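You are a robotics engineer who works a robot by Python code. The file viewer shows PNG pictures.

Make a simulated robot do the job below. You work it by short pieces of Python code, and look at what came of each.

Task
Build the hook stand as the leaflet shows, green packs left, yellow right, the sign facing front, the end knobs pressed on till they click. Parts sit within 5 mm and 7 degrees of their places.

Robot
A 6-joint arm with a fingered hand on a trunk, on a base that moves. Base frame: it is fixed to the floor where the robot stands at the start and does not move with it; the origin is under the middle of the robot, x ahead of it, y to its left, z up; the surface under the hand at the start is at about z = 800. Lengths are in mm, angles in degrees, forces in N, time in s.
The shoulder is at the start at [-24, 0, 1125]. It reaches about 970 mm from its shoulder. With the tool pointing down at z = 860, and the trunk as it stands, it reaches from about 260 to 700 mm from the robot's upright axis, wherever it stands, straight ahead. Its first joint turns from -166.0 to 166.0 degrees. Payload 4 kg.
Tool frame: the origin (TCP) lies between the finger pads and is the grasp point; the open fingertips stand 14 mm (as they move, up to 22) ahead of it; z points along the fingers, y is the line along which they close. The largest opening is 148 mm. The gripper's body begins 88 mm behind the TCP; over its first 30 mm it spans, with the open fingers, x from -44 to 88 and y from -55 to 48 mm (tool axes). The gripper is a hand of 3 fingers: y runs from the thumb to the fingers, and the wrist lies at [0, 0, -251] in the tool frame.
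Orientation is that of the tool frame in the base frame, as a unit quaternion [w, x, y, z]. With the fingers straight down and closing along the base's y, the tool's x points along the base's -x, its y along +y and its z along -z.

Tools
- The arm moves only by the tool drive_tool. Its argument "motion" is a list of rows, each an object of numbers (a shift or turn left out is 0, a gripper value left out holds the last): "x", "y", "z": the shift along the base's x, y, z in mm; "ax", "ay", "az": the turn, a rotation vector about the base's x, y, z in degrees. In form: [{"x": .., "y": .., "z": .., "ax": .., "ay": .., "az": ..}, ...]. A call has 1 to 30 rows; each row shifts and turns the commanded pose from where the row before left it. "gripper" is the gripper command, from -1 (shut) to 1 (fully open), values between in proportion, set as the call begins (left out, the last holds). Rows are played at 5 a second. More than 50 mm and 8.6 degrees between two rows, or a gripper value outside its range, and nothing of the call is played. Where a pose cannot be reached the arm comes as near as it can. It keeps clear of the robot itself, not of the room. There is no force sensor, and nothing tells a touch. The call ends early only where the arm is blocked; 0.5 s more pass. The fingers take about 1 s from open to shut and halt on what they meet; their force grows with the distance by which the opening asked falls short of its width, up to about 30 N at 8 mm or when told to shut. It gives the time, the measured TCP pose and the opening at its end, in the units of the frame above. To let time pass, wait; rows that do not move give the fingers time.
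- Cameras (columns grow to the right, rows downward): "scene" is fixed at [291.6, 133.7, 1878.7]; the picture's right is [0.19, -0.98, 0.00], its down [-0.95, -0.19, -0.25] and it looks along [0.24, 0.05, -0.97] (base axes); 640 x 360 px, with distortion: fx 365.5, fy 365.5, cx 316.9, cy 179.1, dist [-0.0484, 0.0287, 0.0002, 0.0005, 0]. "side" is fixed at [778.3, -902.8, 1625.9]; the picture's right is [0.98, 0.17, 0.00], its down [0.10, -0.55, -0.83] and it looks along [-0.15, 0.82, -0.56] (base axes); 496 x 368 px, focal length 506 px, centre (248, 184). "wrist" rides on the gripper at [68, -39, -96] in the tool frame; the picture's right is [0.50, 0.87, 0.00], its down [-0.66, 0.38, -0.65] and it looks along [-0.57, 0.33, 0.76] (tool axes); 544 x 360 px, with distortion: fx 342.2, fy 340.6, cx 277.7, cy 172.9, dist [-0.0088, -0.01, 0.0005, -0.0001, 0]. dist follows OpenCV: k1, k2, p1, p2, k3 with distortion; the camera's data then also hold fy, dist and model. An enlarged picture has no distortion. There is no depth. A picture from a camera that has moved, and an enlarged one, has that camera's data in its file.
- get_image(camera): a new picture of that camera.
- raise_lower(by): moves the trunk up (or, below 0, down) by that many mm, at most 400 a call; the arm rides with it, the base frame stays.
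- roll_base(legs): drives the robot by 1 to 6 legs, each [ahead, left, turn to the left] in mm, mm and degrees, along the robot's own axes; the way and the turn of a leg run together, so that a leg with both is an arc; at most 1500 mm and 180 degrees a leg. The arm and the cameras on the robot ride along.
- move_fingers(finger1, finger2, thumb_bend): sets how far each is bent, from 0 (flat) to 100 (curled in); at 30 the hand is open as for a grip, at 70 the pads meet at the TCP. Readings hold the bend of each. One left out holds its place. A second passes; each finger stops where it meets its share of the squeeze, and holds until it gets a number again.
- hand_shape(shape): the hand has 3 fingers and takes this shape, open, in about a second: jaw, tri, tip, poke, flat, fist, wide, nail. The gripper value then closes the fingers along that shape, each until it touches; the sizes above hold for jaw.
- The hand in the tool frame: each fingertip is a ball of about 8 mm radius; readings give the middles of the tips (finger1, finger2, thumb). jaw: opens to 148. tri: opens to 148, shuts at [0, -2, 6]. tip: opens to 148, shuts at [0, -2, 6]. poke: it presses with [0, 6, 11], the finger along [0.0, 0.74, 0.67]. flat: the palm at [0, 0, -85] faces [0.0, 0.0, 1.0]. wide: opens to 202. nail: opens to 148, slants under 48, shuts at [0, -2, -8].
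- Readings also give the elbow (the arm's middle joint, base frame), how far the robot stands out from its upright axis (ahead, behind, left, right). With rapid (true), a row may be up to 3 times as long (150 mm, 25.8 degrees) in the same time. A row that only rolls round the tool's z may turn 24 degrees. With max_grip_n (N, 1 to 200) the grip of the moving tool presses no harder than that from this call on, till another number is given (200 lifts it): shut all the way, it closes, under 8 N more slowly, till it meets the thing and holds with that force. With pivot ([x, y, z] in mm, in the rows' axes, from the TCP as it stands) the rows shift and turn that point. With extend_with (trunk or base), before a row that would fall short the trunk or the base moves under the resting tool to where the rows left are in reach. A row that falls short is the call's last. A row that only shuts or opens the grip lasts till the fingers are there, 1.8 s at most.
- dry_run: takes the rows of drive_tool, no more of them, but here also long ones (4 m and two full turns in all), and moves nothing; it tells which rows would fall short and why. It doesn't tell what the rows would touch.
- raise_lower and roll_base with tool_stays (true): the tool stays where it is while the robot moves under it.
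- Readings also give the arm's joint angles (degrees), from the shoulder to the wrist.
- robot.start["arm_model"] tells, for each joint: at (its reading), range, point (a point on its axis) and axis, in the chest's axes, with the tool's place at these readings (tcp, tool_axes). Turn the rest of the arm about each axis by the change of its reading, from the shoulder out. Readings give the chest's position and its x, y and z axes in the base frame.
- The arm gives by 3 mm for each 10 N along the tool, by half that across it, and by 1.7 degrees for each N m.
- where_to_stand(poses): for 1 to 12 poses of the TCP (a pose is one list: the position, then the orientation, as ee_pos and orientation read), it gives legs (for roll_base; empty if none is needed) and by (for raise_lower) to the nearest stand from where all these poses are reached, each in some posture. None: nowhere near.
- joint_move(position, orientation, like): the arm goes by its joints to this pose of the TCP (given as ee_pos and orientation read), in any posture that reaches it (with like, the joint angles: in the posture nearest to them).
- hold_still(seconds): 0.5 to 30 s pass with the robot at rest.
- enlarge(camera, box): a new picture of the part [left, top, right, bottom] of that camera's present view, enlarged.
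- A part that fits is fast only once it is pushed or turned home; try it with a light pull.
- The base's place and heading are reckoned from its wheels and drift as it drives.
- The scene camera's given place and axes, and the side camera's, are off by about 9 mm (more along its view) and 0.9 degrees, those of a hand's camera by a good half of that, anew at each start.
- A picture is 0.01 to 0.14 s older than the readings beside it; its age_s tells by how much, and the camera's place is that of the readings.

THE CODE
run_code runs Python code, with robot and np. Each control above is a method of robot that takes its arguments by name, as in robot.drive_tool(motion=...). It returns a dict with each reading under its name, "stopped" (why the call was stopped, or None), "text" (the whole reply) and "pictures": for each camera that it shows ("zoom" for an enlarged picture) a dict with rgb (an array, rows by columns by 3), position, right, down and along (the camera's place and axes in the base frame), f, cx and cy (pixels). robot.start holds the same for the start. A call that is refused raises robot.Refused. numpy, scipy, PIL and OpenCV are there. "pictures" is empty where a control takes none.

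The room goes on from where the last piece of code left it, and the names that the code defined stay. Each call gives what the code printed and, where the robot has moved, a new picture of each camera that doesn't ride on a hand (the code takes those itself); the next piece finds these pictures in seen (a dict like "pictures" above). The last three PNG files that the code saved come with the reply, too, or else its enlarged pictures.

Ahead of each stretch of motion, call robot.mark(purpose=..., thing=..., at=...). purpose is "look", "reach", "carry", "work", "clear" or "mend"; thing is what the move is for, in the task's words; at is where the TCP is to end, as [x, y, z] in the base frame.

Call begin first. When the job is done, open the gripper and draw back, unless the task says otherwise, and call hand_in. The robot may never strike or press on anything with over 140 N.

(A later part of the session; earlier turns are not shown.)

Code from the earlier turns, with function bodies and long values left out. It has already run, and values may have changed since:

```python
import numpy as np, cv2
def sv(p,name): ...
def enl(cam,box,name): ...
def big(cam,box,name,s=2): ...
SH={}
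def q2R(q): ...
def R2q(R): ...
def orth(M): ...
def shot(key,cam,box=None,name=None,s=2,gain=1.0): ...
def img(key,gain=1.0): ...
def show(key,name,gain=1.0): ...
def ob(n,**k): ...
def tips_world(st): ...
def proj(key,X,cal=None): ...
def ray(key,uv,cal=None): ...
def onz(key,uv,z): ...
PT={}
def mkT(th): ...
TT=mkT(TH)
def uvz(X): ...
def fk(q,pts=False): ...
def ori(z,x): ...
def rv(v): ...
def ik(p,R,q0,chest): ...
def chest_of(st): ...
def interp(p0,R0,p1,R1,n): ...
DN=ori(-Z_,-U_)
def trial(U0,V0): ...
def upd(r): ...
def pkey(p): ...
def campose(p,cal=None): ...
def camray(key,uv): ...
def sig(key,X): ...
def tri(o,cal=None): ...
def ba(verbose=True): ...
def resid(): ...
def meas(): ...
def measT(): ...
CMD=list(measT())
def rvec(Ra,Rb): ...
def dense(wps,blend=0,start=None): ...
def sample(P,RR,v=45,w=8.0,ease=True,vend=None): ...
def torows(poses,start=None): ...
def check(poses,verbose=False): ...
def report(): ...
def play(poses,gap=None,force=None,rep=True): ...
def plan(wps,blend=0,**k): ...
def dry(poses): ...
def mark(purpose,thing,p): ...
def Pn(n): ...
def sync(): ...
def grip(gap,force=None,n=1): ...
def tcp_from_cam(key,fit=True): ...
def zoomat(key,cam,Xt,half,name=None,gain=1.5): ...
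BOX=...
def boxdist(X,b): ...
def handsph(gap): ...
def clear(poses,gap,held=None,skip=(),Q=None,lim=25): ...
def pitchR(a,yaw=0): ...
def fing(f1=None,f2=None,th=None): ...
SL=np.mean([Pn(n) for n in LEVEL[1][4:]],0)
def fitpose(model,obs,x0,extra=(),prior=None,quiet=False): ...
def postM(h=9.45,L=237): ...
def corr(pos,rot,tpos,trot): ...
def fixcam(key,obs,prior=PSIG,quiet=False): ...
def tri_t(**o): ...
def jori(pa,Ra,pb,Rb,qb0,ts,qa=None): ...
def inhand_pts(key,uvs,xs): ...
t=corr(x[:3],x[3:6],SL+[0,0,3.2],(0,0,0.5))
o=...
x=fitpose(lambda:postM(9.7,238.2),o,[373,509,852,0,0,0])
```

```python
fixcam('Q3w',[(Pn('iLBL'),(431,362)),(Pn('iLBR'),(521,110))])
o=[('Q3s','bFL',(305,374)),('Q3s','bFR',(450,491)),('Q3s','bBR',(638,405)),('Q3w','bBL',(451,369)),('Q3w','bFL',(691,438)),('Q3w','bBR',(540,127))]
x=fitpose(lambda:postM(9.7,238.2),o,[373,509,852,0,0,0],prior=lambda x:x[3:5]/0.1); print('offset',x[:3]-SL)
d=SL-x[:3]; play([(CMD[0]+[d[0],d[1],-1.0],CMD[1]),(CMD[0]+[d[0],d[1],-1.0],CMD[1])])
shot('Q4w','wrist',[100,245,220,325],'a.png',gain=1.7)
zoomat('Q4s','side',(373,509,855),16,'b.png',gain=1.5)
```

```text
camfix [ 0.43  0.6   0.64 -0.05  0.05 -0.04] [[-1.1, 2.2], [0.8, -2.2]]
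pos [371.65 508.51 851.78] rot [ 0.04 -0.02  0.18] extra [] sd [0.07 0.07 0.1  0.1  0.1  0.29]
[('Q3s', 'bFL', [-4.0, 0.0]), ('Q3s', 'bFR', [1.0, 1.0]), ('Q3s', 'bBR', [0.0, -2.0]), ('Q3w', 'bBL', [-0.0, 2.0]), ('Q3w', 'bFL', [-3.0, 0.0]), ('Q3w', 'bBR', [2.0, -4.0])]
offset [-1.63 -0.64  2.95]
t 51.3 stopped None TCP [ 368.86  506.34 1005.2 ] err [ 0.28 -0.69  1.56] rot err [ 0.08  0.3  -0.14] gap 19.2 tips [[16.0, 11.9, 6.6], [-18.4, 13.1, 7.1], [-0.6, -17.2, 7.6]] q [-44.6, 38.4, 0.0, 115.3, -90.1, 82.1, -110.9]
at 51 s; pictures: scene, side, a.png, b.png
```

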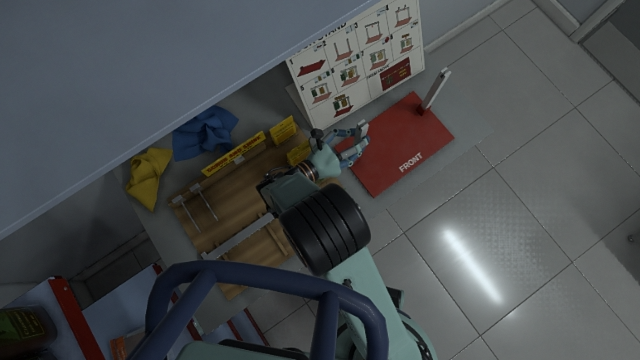

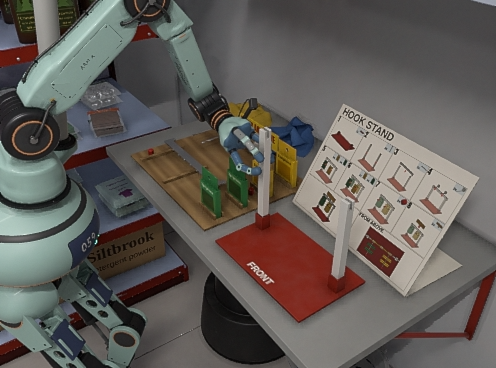

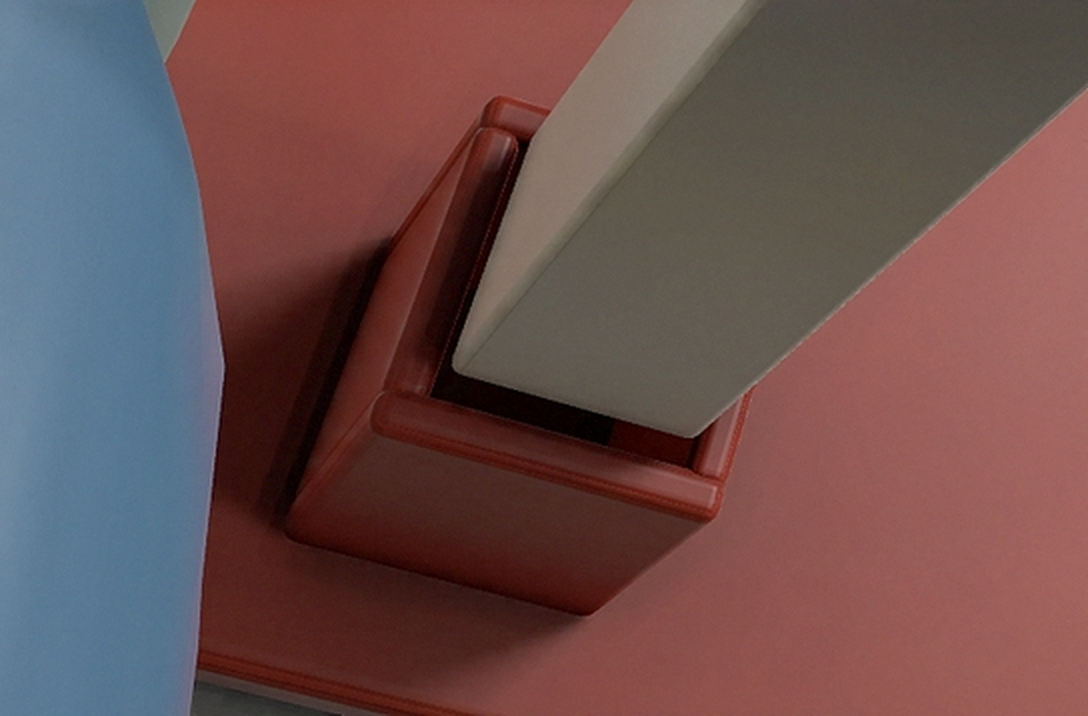

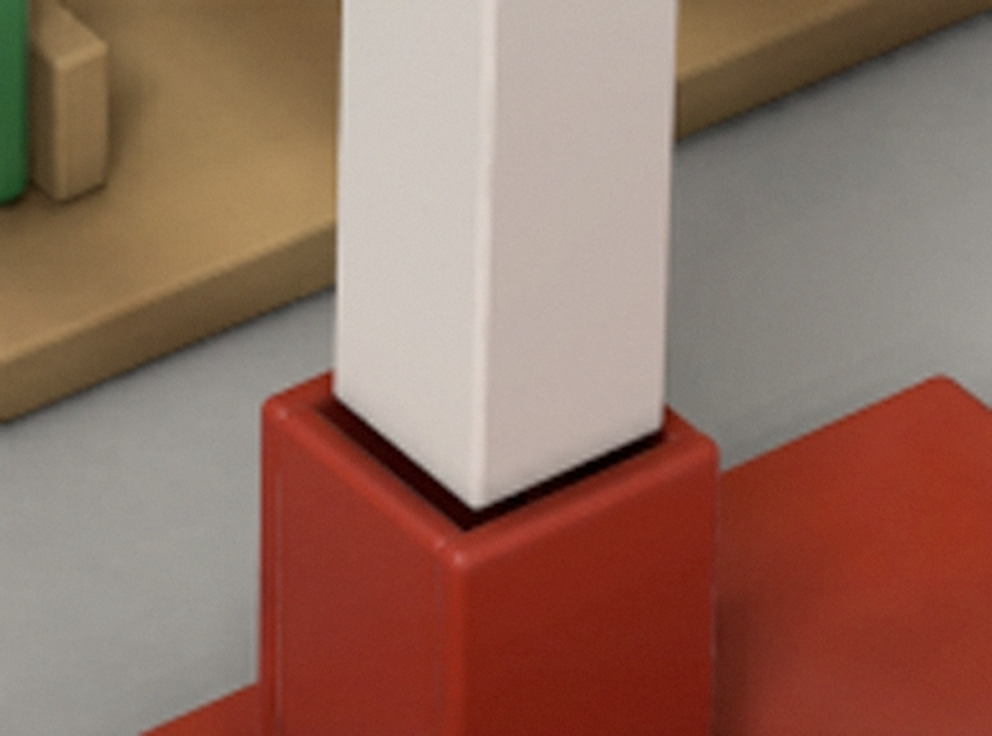

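```python
fixcam('Q4w',[(Pn('iLBL'),(429,395)),(Pn('iLBR'),(519,140)),(Pn('iLFL'),(693,470))])
o=[('Q4s','bFL',(331,395)),('Q4s','bFR',(477,512)),('Q4s','bBR',(665,427)),('Q4w','bBL',(451,369)),('Q4w','bFL',(695,438)),('Q4w','bBR',(540,127))]
x=fitpose(lambda:postM(9.7,238.2),o,[373,509,852,0,0,0],prior=lambda x:x[3:5]/0.1); print('offset',x[:3]-SL)
d=(SL-x[:3])*[1,1,0]
if np.abs(d).max()<1.3:
    c0=CMD[0].copy()
    play([(c0+d*0.8+[0,0,-0.6],CMD[1]),(c0+d*0.8+[0,0,-3.5],CMD[1]),(c0+d*0.8+[0,0,-8],CMD[1])])
    shot('Q5w','wrist',[100,245,220,325],'a.png',gain=1.7)
    zoomat('Q5s','side',(373,509,855),16,'b.png',gain=1.5)
```

```text
camfix [-0.9   0.68  0.77 -0.04 -0.07 -0.03] [[-0.9, -0.4], [-0.3, -2.5], [1.4, 2.8]]
pos [374.42 509.17 851.02] rot [ 0.02 -0.02  0.31] extra [] sd [0.07 0.06 0.09 0.1  0.1  0.26]
[('Q4s', 'bFL', [-4.0, 0.0]), ('Q4s', 'bFR', [1.0, 1.0]), ('Q4s', 'bBR', [1.0, -1.0]), ('Q4w', 'bBL', [-1.0, 1.0]), ('Q4w', 'bFL', [-1.0, 0.0]), ('Q4w', 'bBR', [1.0, -2.0])]
offset [1.15 0.02 2.18]
t 52.2 stopped None TCP [368.03 506.92 996.9 ] err [ 0.36 -0.09  1.26] rot err [-0.02  0.34 -0.02] gap 19.2 tips [[16.0, 11.9, 6.6], [-18.4, 13.1, 7.1], [-0.6, -17.2, 7.6]] q [-44.6, 39.7, 0.0, 114.9, -90.3, 82.1, -110.1]
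at 52 s; pictures: scene, side, a.png, b.png
```

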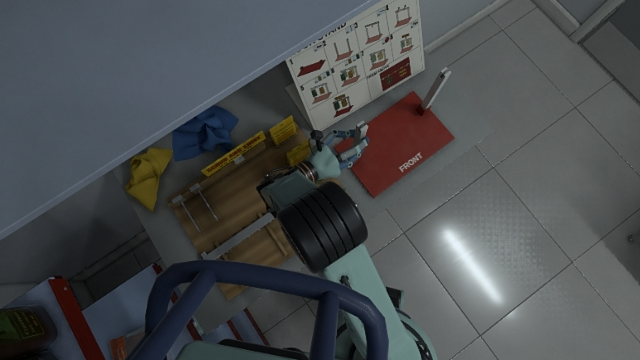

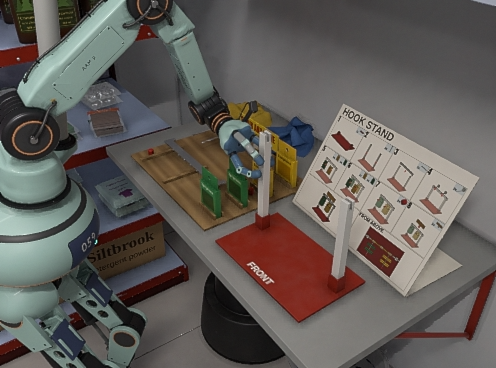

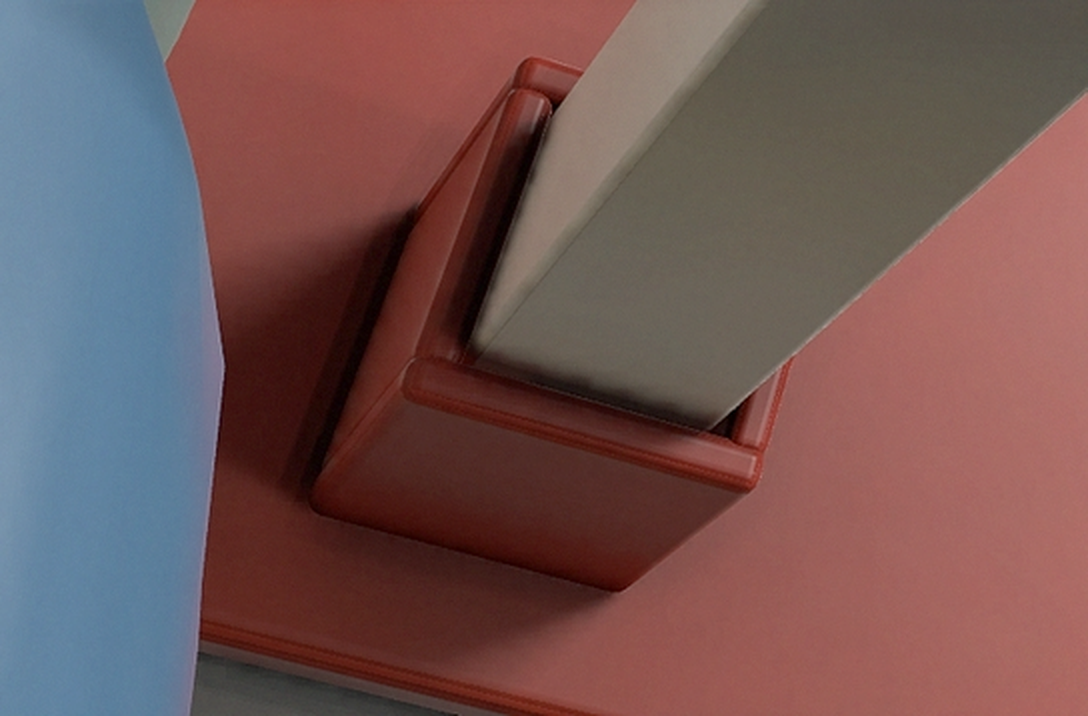

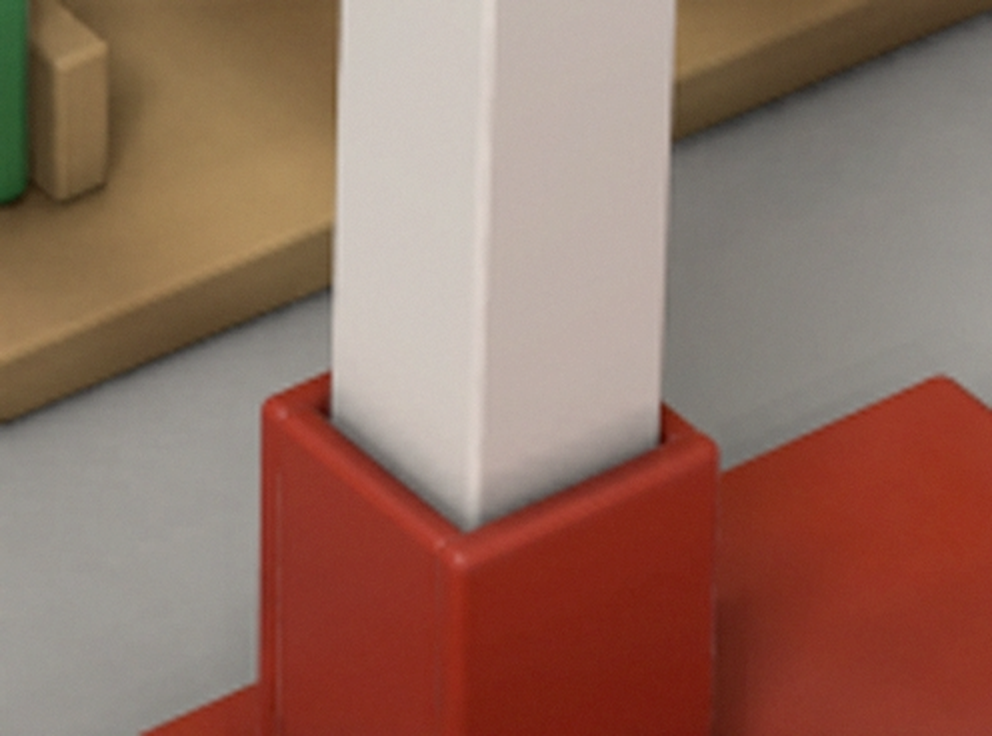

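```python
mark('work','second post',CMD[0]+[0,0,-35])
play(plan([(CMD[0]+[-0.3,-0.3,-26],CMD[1])],v=10,ease=False))
zoomat('Q6s','side',(270,500,950),45,'a.png',gain=1.4)
```

```text
t 53.3 stopped None TCP [367.78 508.34 970.  ] err [0.41 1.63 0.36] rot err [-0.02  0.16  0.05] gap 19.1 tips [[16.0, 11.9, 6.6], [-18.4, 13.1, 7.1], [-0.6, -17.2, 7.6]] q [-44.5, 43.4, 0.0, 113.8, -90.7, 82.1, -107.5]
at 53 s; pictures: scene, side, a.png
```

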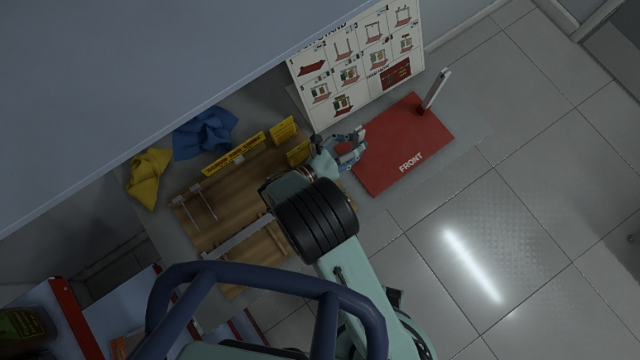

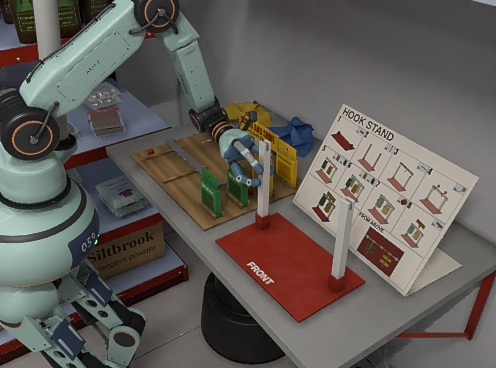

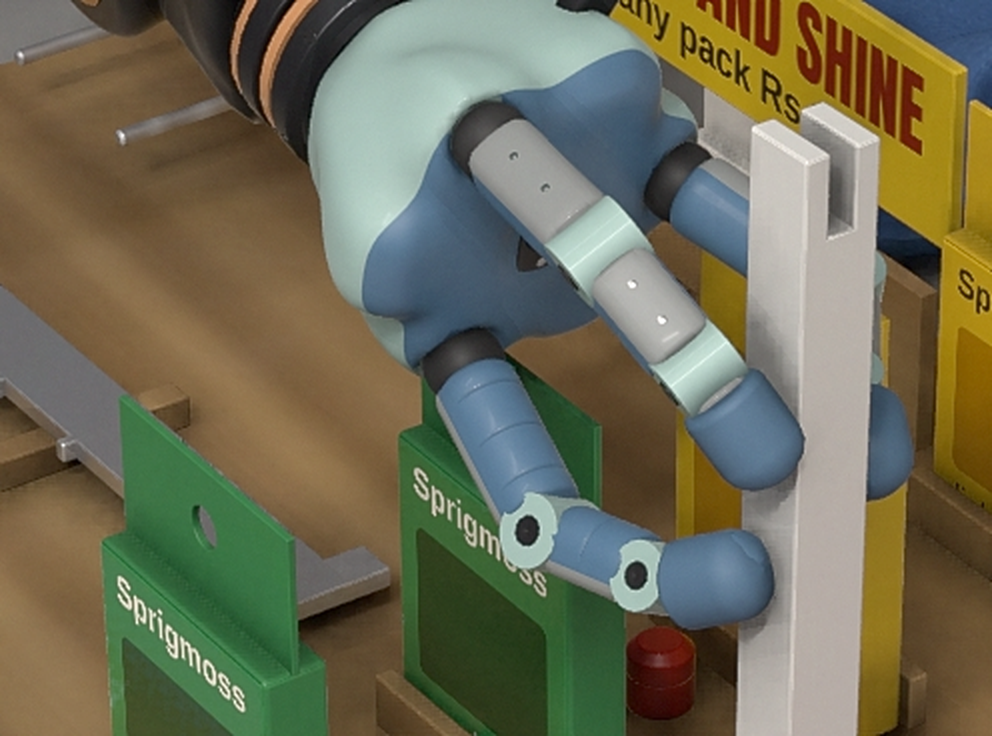

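```python
c0=CMD[0].copy()
play([(c0+[0,0,-6],CMD[1]),(c0+[0,0,-10.5],CMD[1]),(c0+[0,0,-10.5],CMD[1]),(c0+[0,0,-8],CMD[1])])
mark('clear','second post',(320,500,1010))
grip(52)
zoomat('Q7st','side',(373,509,1040),20,'a.png',gain=1.2); zoomat('Q7ct','scene',(373,509,1045),20,'b.png',gain=1.5)
shot('S1g','side',[135,125,235,199],'c.png',gain=1.3)
```

```text
t 54.5 stopped None TCP [367.13 507.72 964.3 ] err [-0.24  1.01  2.66] rot err [0.13 0.22 0.04] gap 19.3 tips [[17.5, 11.8, 6.1], [-18.4, 13.1, 7.1], [-0.6, -17.2, 7.6]] q [-44.4, 44.4, 0.0, 113.6, -91.0, 82.1, -106.7]
t 55.8 stopped None TCP [367.35 507.93 964.3 ] err [-0.02  1.21  2.66] rot err [0.13 0.22 0.04] gap 52.3 tips [[29.7, 18.0, 6.7], [-29.4, 17.4, 6.1], [0.3, -33.7, 6.1]] q [-44.4, 44.3, 0.0, 113.6, -90.9, 82.0, -106.7]
at 56 s; pictures: scene, side, a.png, b.png, c.png
```

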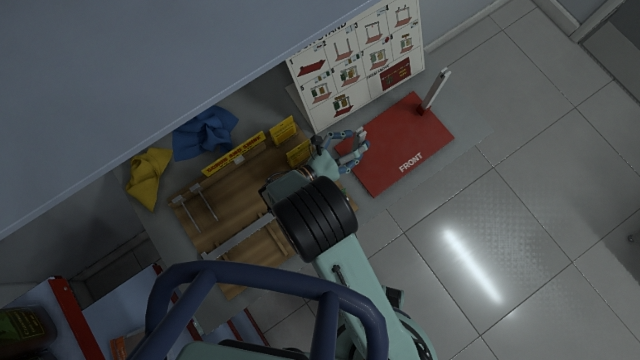

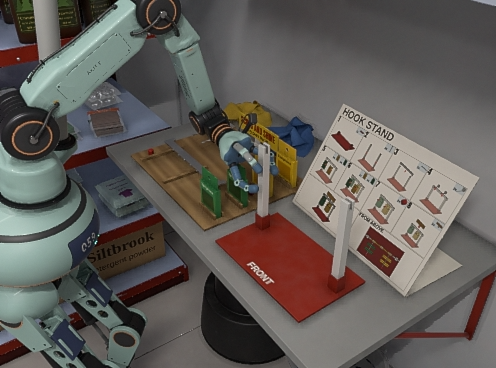

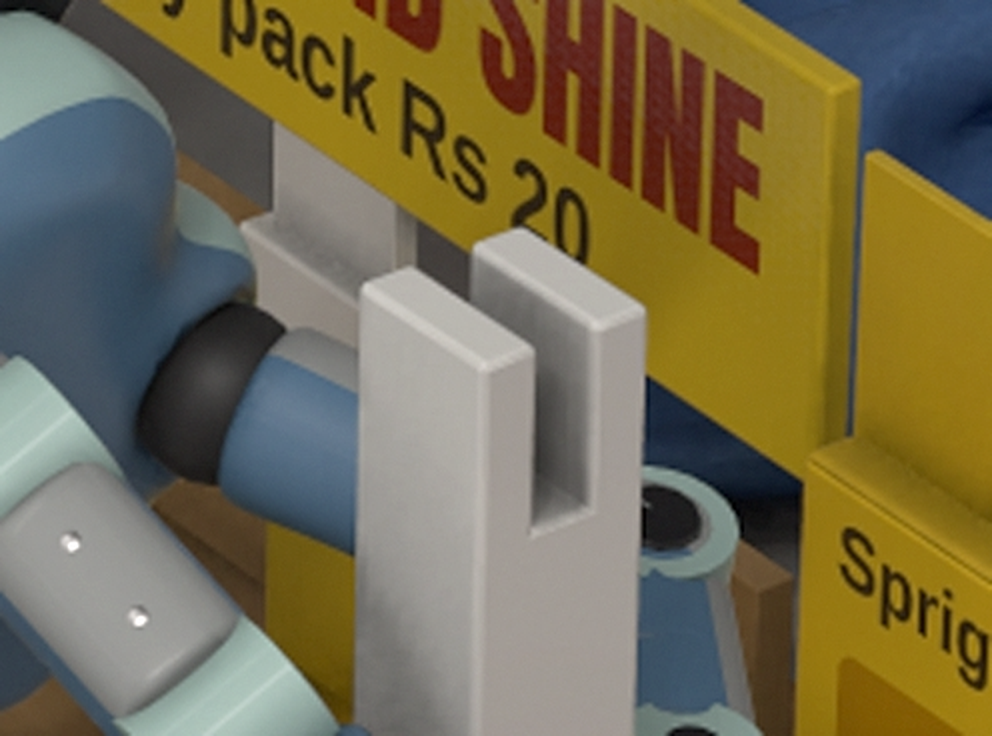

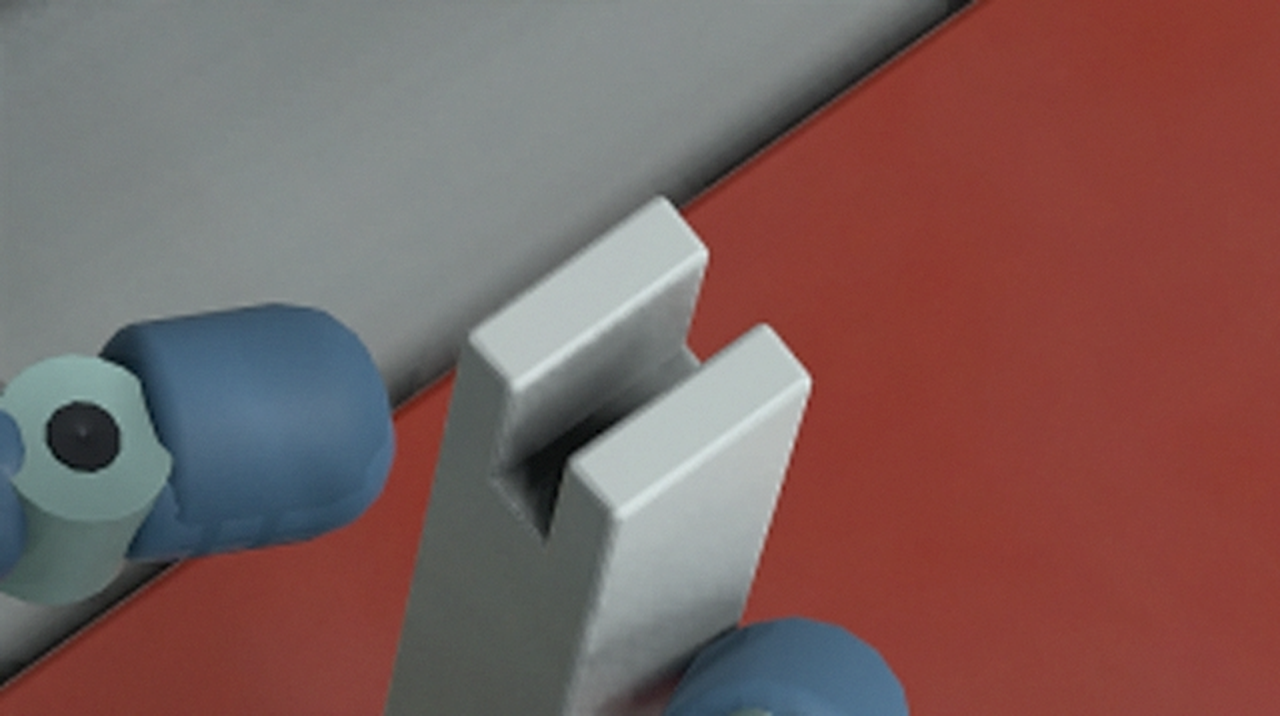

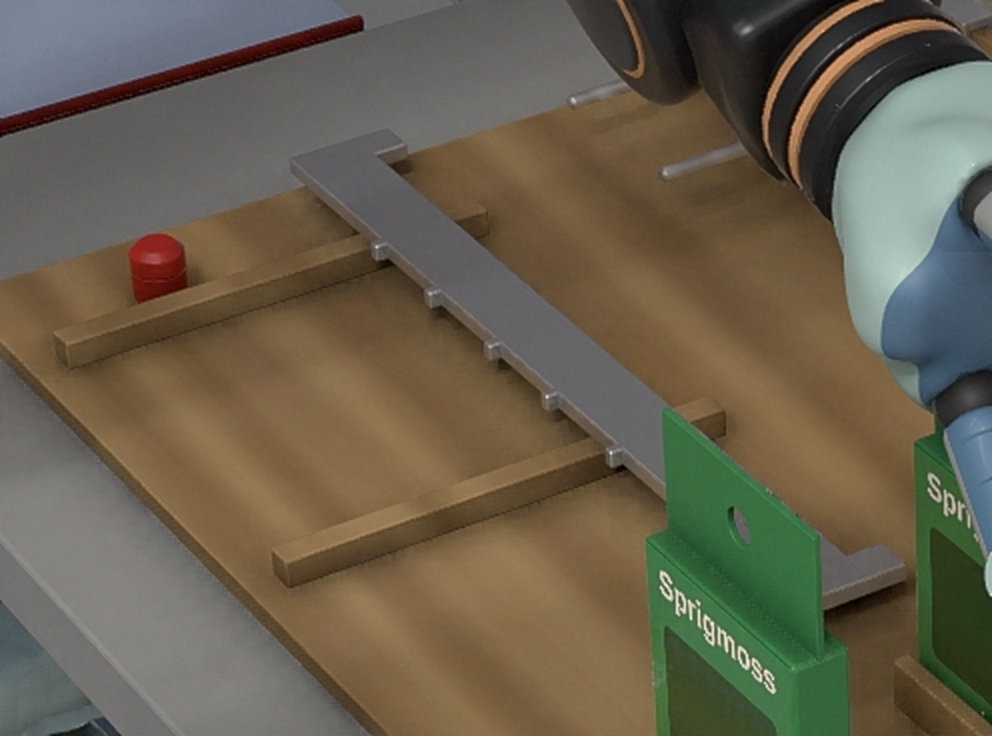

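```python
T=[tri_t(Q7st=a,Q7ct=b) for a,b in (((359,288),(615,521)),((485,373),(813,381)),((646,309),(663,194)),((520,226),(467,336)))]
print(T); TL=np.mean([t[0] for t in T],0); print('TL',TL)
print('slot L',tri_t(Q7st=(535,350),Q7ct=(767,322)),tri_t(Q7st=(597,328),Q7ct=(710,253)))
print('TR',np.mean([uvz(onz('P5ct',uv,1048.1)) for uv in ((653,481),(835,353),(682,184),(498,311))],0))
print('slot floor',tri_t(Q7st=(590,514),Q7ct=(686,345)),tri_t(P4st=(614,507),P4ct=(632,349)))
for k,uv in (('W9',(775,597)),('W9',(665,556)),('W13',(734,663)),('W13',(632,640)),('W6',(261,417)),('W6',(266,471)),('C2',(189,314)),('C3',(480,567)),('W11',(641,0)),('W11',(74,716)),('W11',(972,0)),('W11',(500,540))): print(k,uvz(onz(k,uv,823.6)))
zoomat('Ssg','side',(-60,700,845),22,'a.png',gain=1.6)
```

```text
[(array([ 363.73,  498.74, 1047.98]), array([0.27, 0.26])), (array([ 383.28,  498.95, 1047.8 ]), array([0.29, 0.29])), (array([ 383.07,  518.08, 1048.35]), array([0.23, 0.23])), (array([ 363.58,  517.75, 1048.45]), array([0.37, 0.36]))]
TL [ 373.42  508.38 1048.15]
slot L (array([ 383.2 ,  504.84, 1048.3 ]), array([0.29, 0.28])) (array([ 383.15,  512.11, 1048.23]), array([0.34, 0.34]))
TR [ 642.78  510.45 1048.1 ]
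slot floor (array([ 383.16,  512.06, 1028.12]), array([0.18, 0.18])) (array([ 652.12,  516.32, 1028.31]), array([0.28, 0.28]))
W9 [-140.74  526.24  823.6 ]
W9 [-140.23  538.1   823.6 ]
W13 [-140.71  526.24  823.6 ]
W13 [-140.91  537.82  823.6 ]
W6 [150.86 523.1  823.6 ]
W6 [150.99 535.18 823.6 ]
C2 [-140.02  526.24  823.6 ]
C3 [150.86 524.03 823.6 ]
W11 [ 72.16 523.43 823.6 ]
W11 [ -9.49 525.36 823.6 ]
W11 [ 85.7  499.79 823.6 ]
W11 [ 28.86 500.14 823.6 ]
at 56 s; pictures: a.png
```

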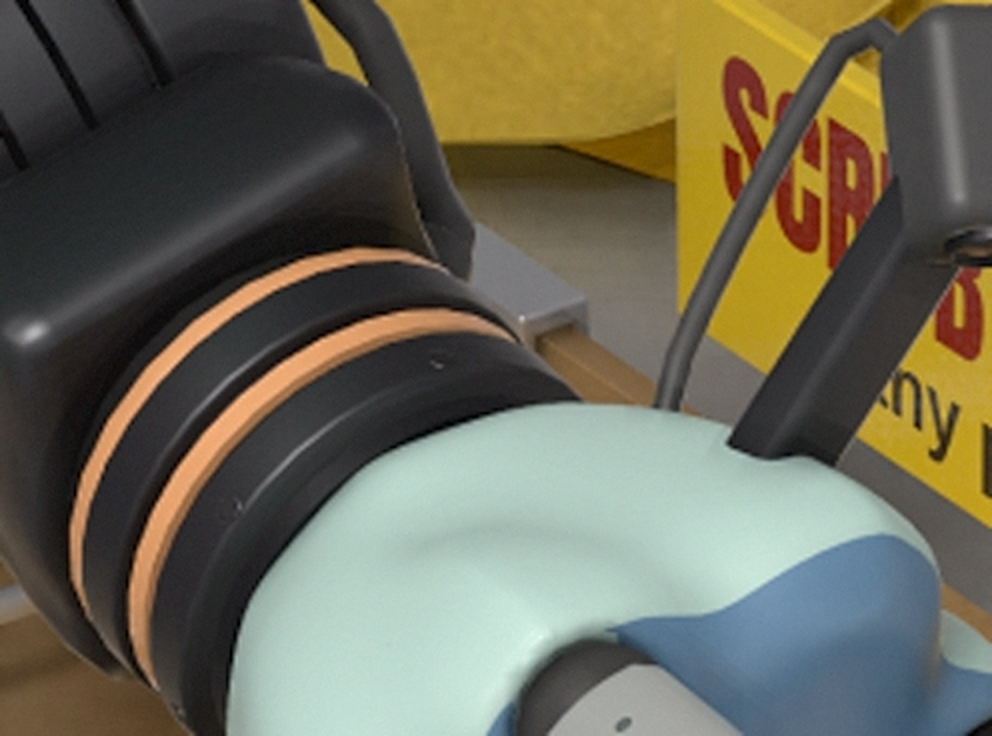

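```python
TR=np.array([642.78,510.45,1048.1]); TL=np.array([373.42,508.38,1048.15])
BOX['postL']=((363,498,849),(384,519,1049)); BOX['postR']=((632,500,849),(653,521,1049)); BOX.pop('postA')
RBar=rv((0,0,-0.63))@DN; tcpB=np.array([5.2,519.2,826.6])
pa=CMD[0]+[-35,-2,45]; pb=tcpB+[0,0,55]
mid=jori(pa,CMD[1],pb,RBar,[-59,39,0,110,-14,28,24],[.25,.5,.75]); print([m[0].round(0) for m in mid])
wp=[(pa,CMD[1])]+[(np.array(p,float),m[1]) for m,p in zip(mid,((250,505,1020),(160,510,1000),(65,516,950)))]+[(pb,RBar)]
ps=plan(wp,blend=25,w=8.4); ps+=[ps[-1]]; Q=check(ps); clear(ps,52,None,Q=Q,lim=35)
d=robot.dry_run(motion=torows(ps[:30]))['text']; print(d)
if d.startswith('every row'):
    mark('reach','cross bar',tcpB)
    play(ps)
    shot('W40','wrist',None,'a.png',gain=1.4)
```

```text
qa [ -49.   39.    0.  115.  -86.   84. -110.] qb [-60.  33.   0. 110. -12.  33.  24.] 0.0
[array([279., 476., 946.]), array([197., 467., 900.]), array([100., 482., 877.])]
rows 27 ik err 0.0 end q [-60.  33.   0. 110. -12.  33.  24.] max dq [4. 4. 0. 2. 5. 5. 7.] min|q6| 33.0
clearance (mm,row) {('hand', 'G1'): (29, 0), ('hand', 'G2'): (23, 0), ('hand', 'postL'): (0, 0)}
every row is in reach
fingertips at the last pose, as now bent (base frame): [[353.0, 406.0, 876.0], [396.0, 364.0, 876.0], [338.0, 349.0, 876.0]]
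t 61.6 stopped None TCP [  5.58 520.66 881.2 ] err [ 0.38  1.46 -0.4 ] rot err [-0.26  0.02 -0.18] gap 51.9 tips [[28.6, 16.5, 5.8], [-28.6, 17.1, 6.1], [0.3, -33.7, 6.1]] q [-60.1, 33.3, 0.0, 109.7, -11.7, 34.1, 24.0]
at 62 s; pictures: scene, side, a.png
```

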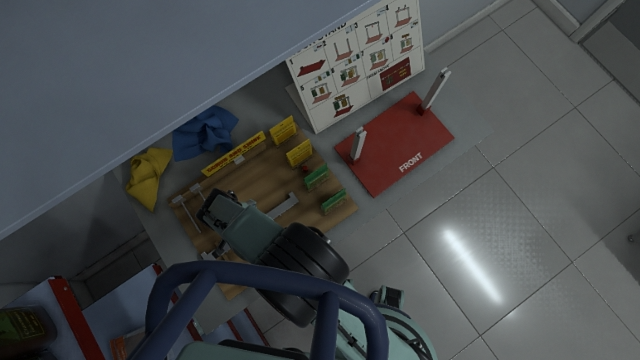

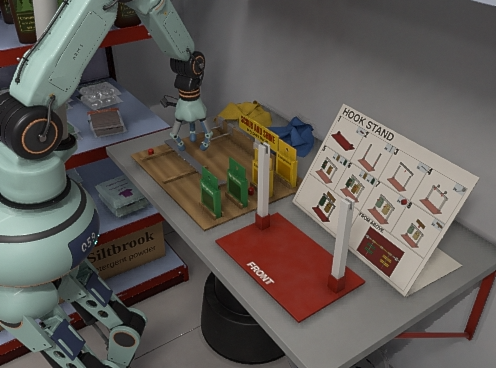

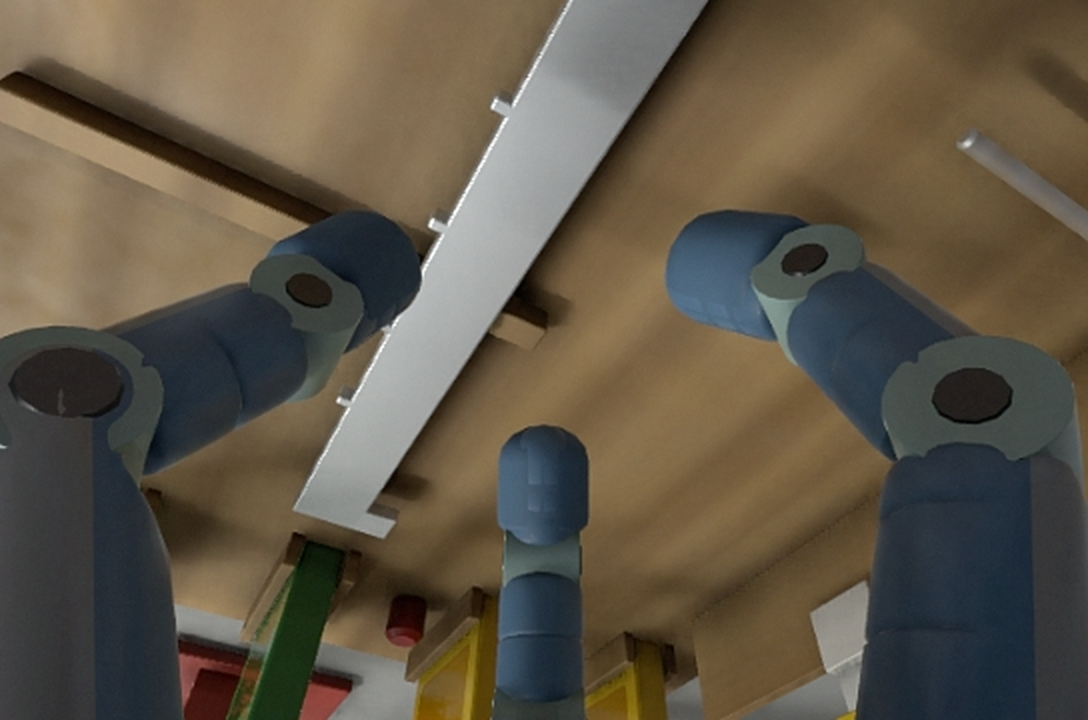

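```python
shot('W41','wrist',[130,140,330,280],'a.png',gain=1.4)
shot('W42','wrist',[190,20,340,130],'b.png',gain=1.2)
for n in ('barRF','barRB','barRB2','stkRB','stkLB'): print(n,proj('W41',PT[n]))
print(proj('W42',PT['nib4']))
```

```text
barRF [121.34 586.57]
barRB [355.52 652.56]
barRB2 [388.62 608.27]
stkRB [727.49 174.15]
stkLB [764.51 127.92]
[226.82 597.58]
at 62 s; pictures: a.png, b.png
```

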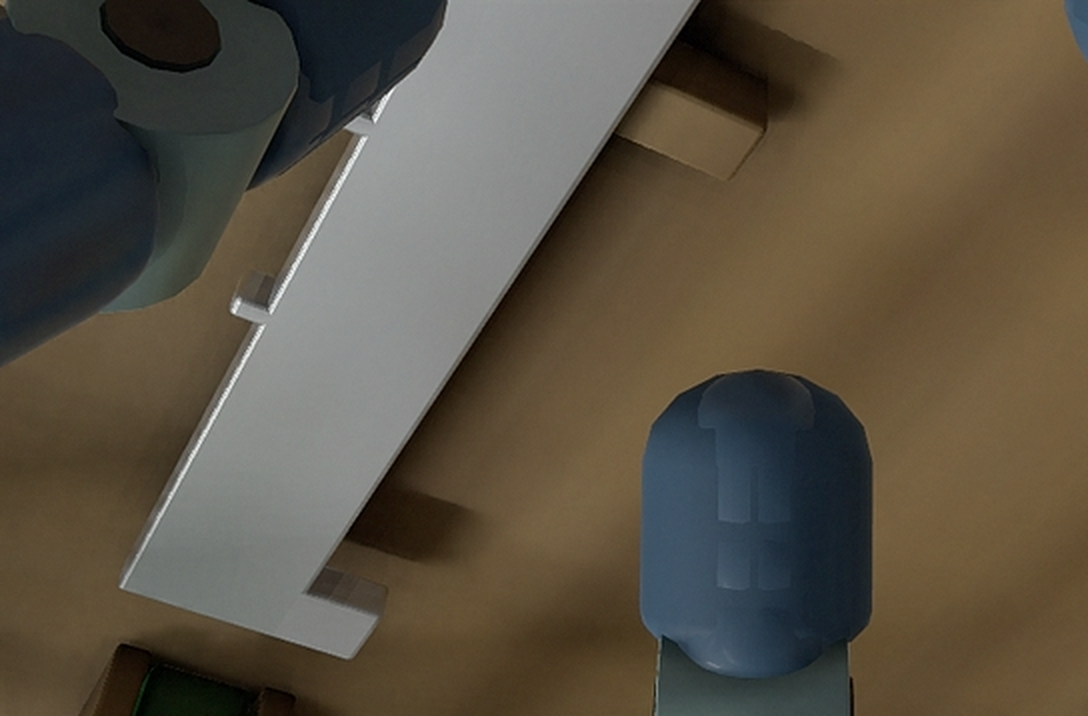

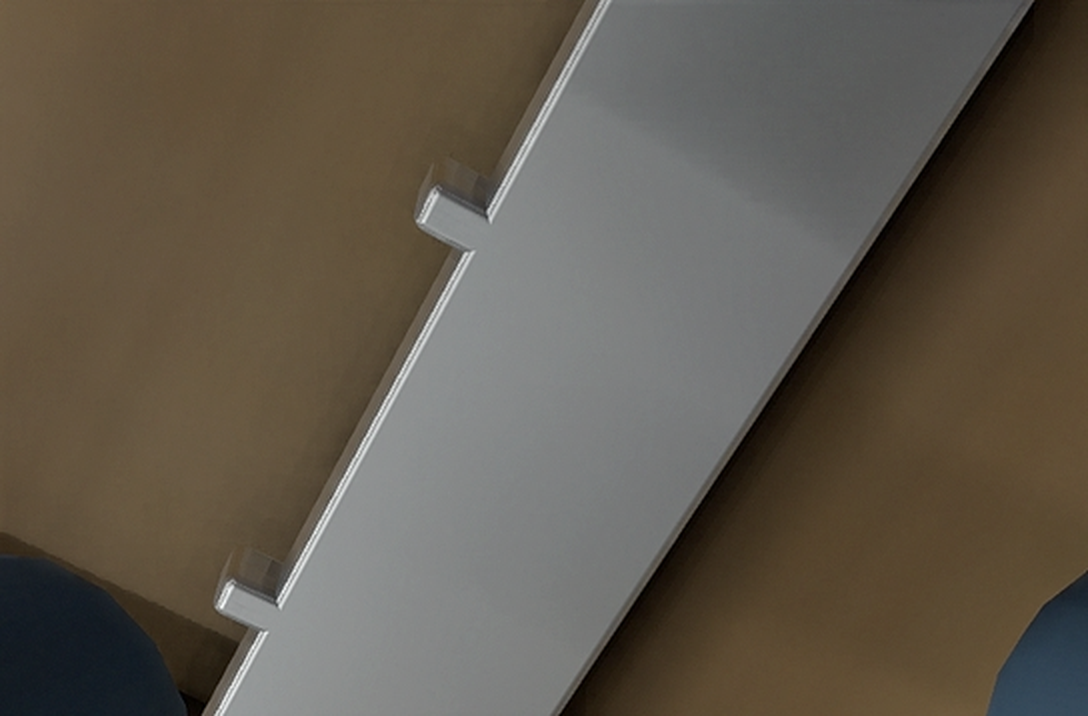

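```python
ob('barRF',W41=(121,589)); ob('barRB',W41=(352,660)); ob('barRB2',W41=(381,615)); ob('stkRB',W41=(727,181)); ob('stkLB',W41=(766,128)); ob('nib4',W42=(222,596))
ob('iLBL',Q1w=(409,397),Q4w=(429,395)); ob('iLFL',Q1w=(656,466),Q4w=(693,470)); ob('iLBR',Q1w=(494,153),Q4w=(519,140))
ba()
for k in ('W5','W9','W13','W17','P1w','W31','Q1w','Q4w','W41'):
    print(k,'fit',tcp_from_cam(k)[0],'fit-ee',tcp_from_cam(k)[0]-uvz(SH[k]['state']['ee_pos']))
for n in ('barLF','barLB','barRF','barRB','barRB2','nib4','nib5','stkLB','stkRB'): print(n,Pn(n))
print(CMD[0])
```

```text
{'scene': array([ 0.66,  1.21,  1.03, -0.59, -1.4 ,  0.72]), 'side': array([ 1.29,  0.67,  3.02,  0.21, -0.75, -0.62]), 'wrist': array([ 3.08, -7.26, -3.44, -0.19, -0.36, -0.5 ]), 'e0': array([ 1.  , -0.26, -0.04])} 106.86357002342694 902
sd [1.94 2.25 1.89 0.12 0.1  0.08 2.07 1.64 3.27 0.07 0.08 0.08 0.59 0.72 0.63 0.11 0.11 0.1  0.94 1.16 0.15]
[[ 0.27  0.2  -0.03 -0.06  0.05 -0.09]
 [ 0.13 -0.4   1.16 -0.05 -0.03 -0.05]
 [-0.04 -0.43  0.85  0.05  0.01  0.02]
 [-0.08  0.96 -1.5   0.11 -0.02  0.02]
 [ 0.6  -1.46 -1.3   0.04 -0.01 -0.02]
 [-0.12 -0.37 -0.26 -0.05  0.01  0.07]
 [ 0.08 -0.23  0.19  0.01 -0.01  0.02]
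 [-0.59  0.33  0.17 -0.02 -0.06 -0.01]
 [-0.23  0.2   0.33 -0.02 -0.    0.01]
 [ 0.15  0.69 -0.19 -0.05  0.   -0.03]]
W5 fit [ 232.76  404.92 1068.07] fit-ee [-1.41  0.75 -0.93]
W9 fit [  2.05 558.24 903.69] fit-ee [ 0.78 -0.16 -1.51]
W13 fit [  4.14 555.42 824.02] fit-ee [ 0.13  0.34 -1.58]
W17 fit [ 28.35 551.87 934.61] fit-ee [ 1.01  0.4  -0.49]
P1w fit [ 629.73  509.02 1006.2 ] fit-ee [-1.25  0.67 -0.5 ]
W31 fit [ -2.22 429.35 904.62] fit-ee [-0.08 -1.25 -1.08]
Q1w fit [ 370.21  508.   1019.99] fit-ee [-0.69 -0.83 -3.11]
Q4w fit [ 369.64  506.55 1002.71] fit-ee [ 0.78  0.22 -2.49]
W41 fit [  4.88 520.63 881.36] fit-ee [-0.7  -0.03  0.16]
barLF [-153.34  502.35  824.  ]
barLB [-153.31  538.43  823.91]
barRF [163.79 499.13 824.08]
barRB [164.39 535.   823.73]
barRB2 [151.22 535.11 823.57]
nib4 [ 23.33 496.46 823.73]
nib5 [ 62.09 495.75 823.54]
stkLB [ 44.34 541.5  817.53]
stkRB [ 53.65 541.44 817.6 ]
[  5.2 519.2 881.6]
at 62 s; pictures: none, as the robot has not moved
```

```python
ps=plan([((5.2,518.3,826.7),RBar)],v=22,vend=[0.55,0.25,0.1]); play(ps)
shot('W43','wrist',None,'a.png',gain=1.4)
zoomat('S43','side',(5,515,835),24,'b.png',gain=1.5)
```

```text
t 63.2 stopped None TCP [  4.14 519.71 828.  ] err [-1.06  1.41  1.3 ] rot err [-0.32 -0.13 -0.18] gap 51.9 tips [[28.6, 16.5, 5.8], [-28.6, 17.1, 6.1], [0.3, -33.7, 6.1]] q [-59.4, 39.9, 0.0, 109.4, -14.1, 27.8, 26.0]
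at 63 s; pictures: scene, side, a.png, b.png
```

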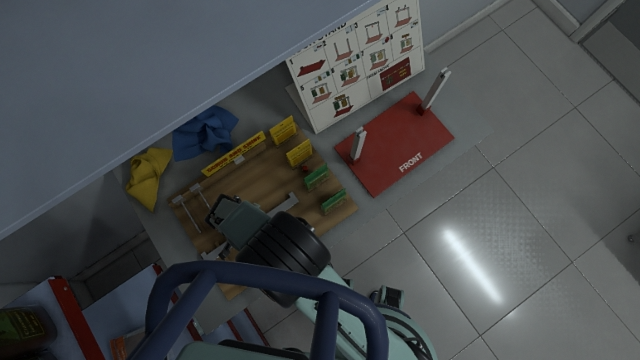

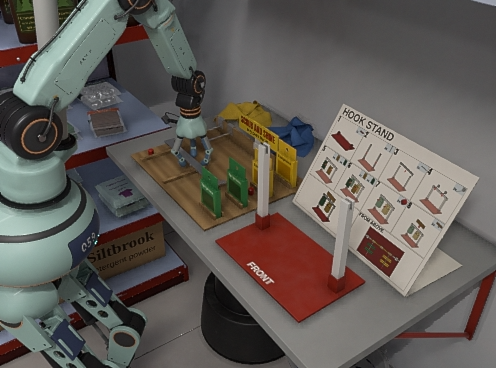

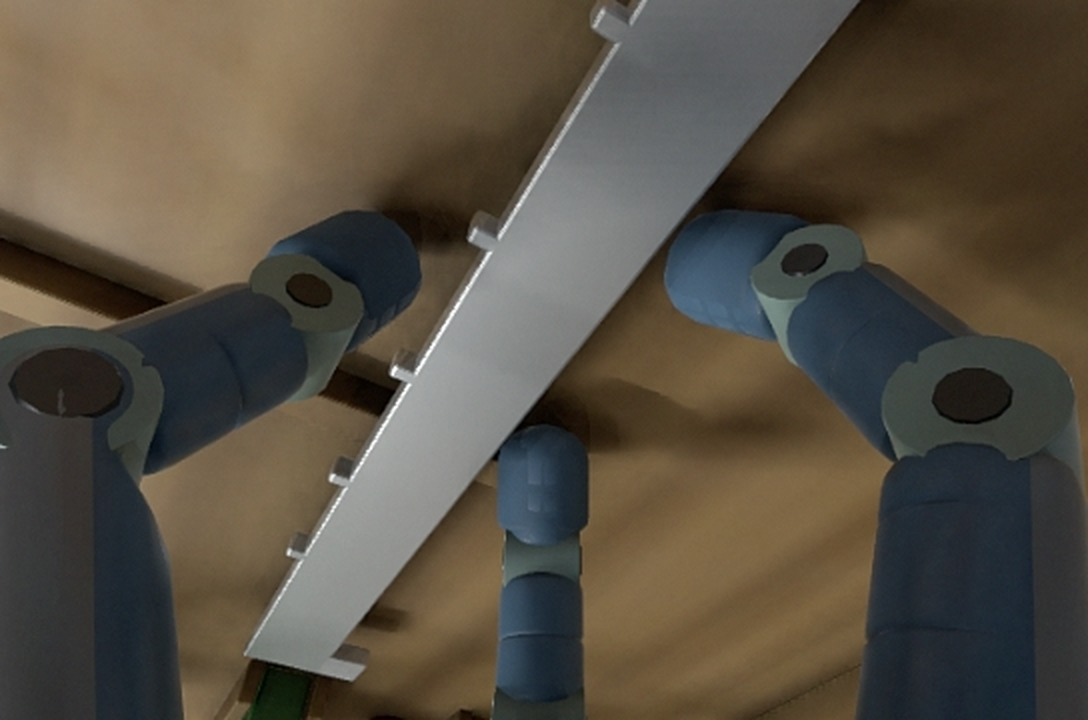

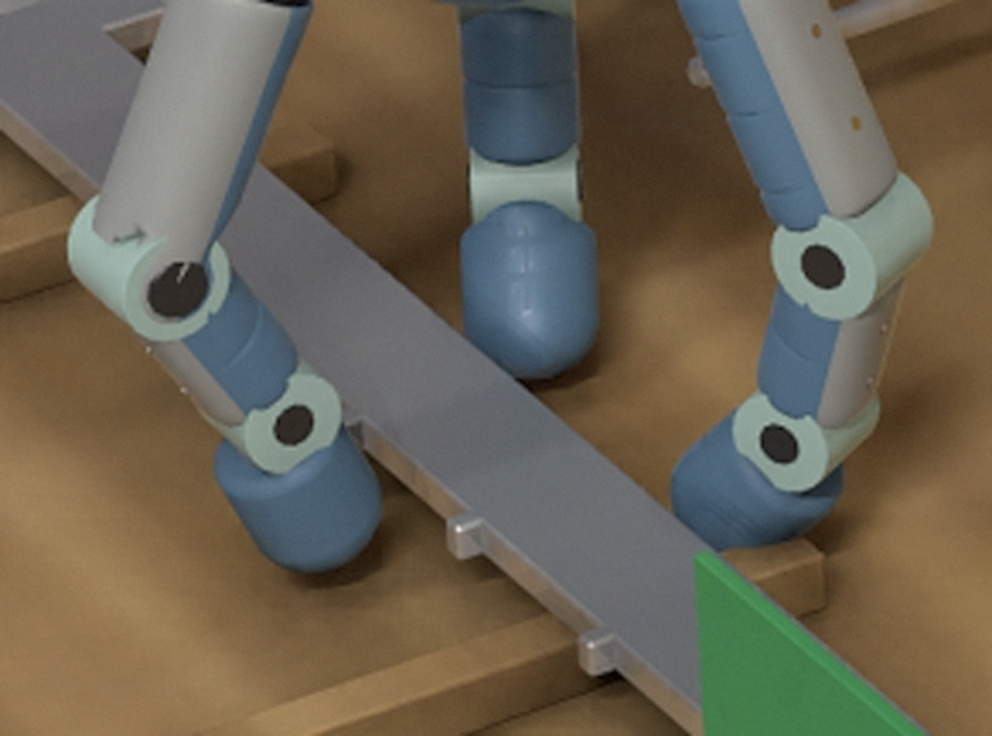

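```python
shot('W44','wrist',[110,200,290,350],'a.png',gain=1.3)
shot('W45','wrist',[180,70,330,200],'b.png',gain=1.3)
print([proj('W44',PT[n]).round(0) for n in ('barRF','barRB','barRB2','nib5')],proj('W45',PT['nib4']))
for z in (826,828):
    print(z,[proj('S43',TT@(np.array([5,519.5,z])+RBar@np.array(t))).round(0) for t in ([29.4,17,6.2],[-29.4,17,6.2],[0,-34,6.2])])
```

```text
[array([177., 613.]), array([437., 673.]), array([469., 636.]), array([383., 186.])] [227.36 641.02]
826 [array([530., 335.]), array([726., 501.]), array([328., 517.])]
828 [array([529., 324.]), array([725., 489.]), array([328., 506.])]
at 63 s; pictures: a.png, b.png
```

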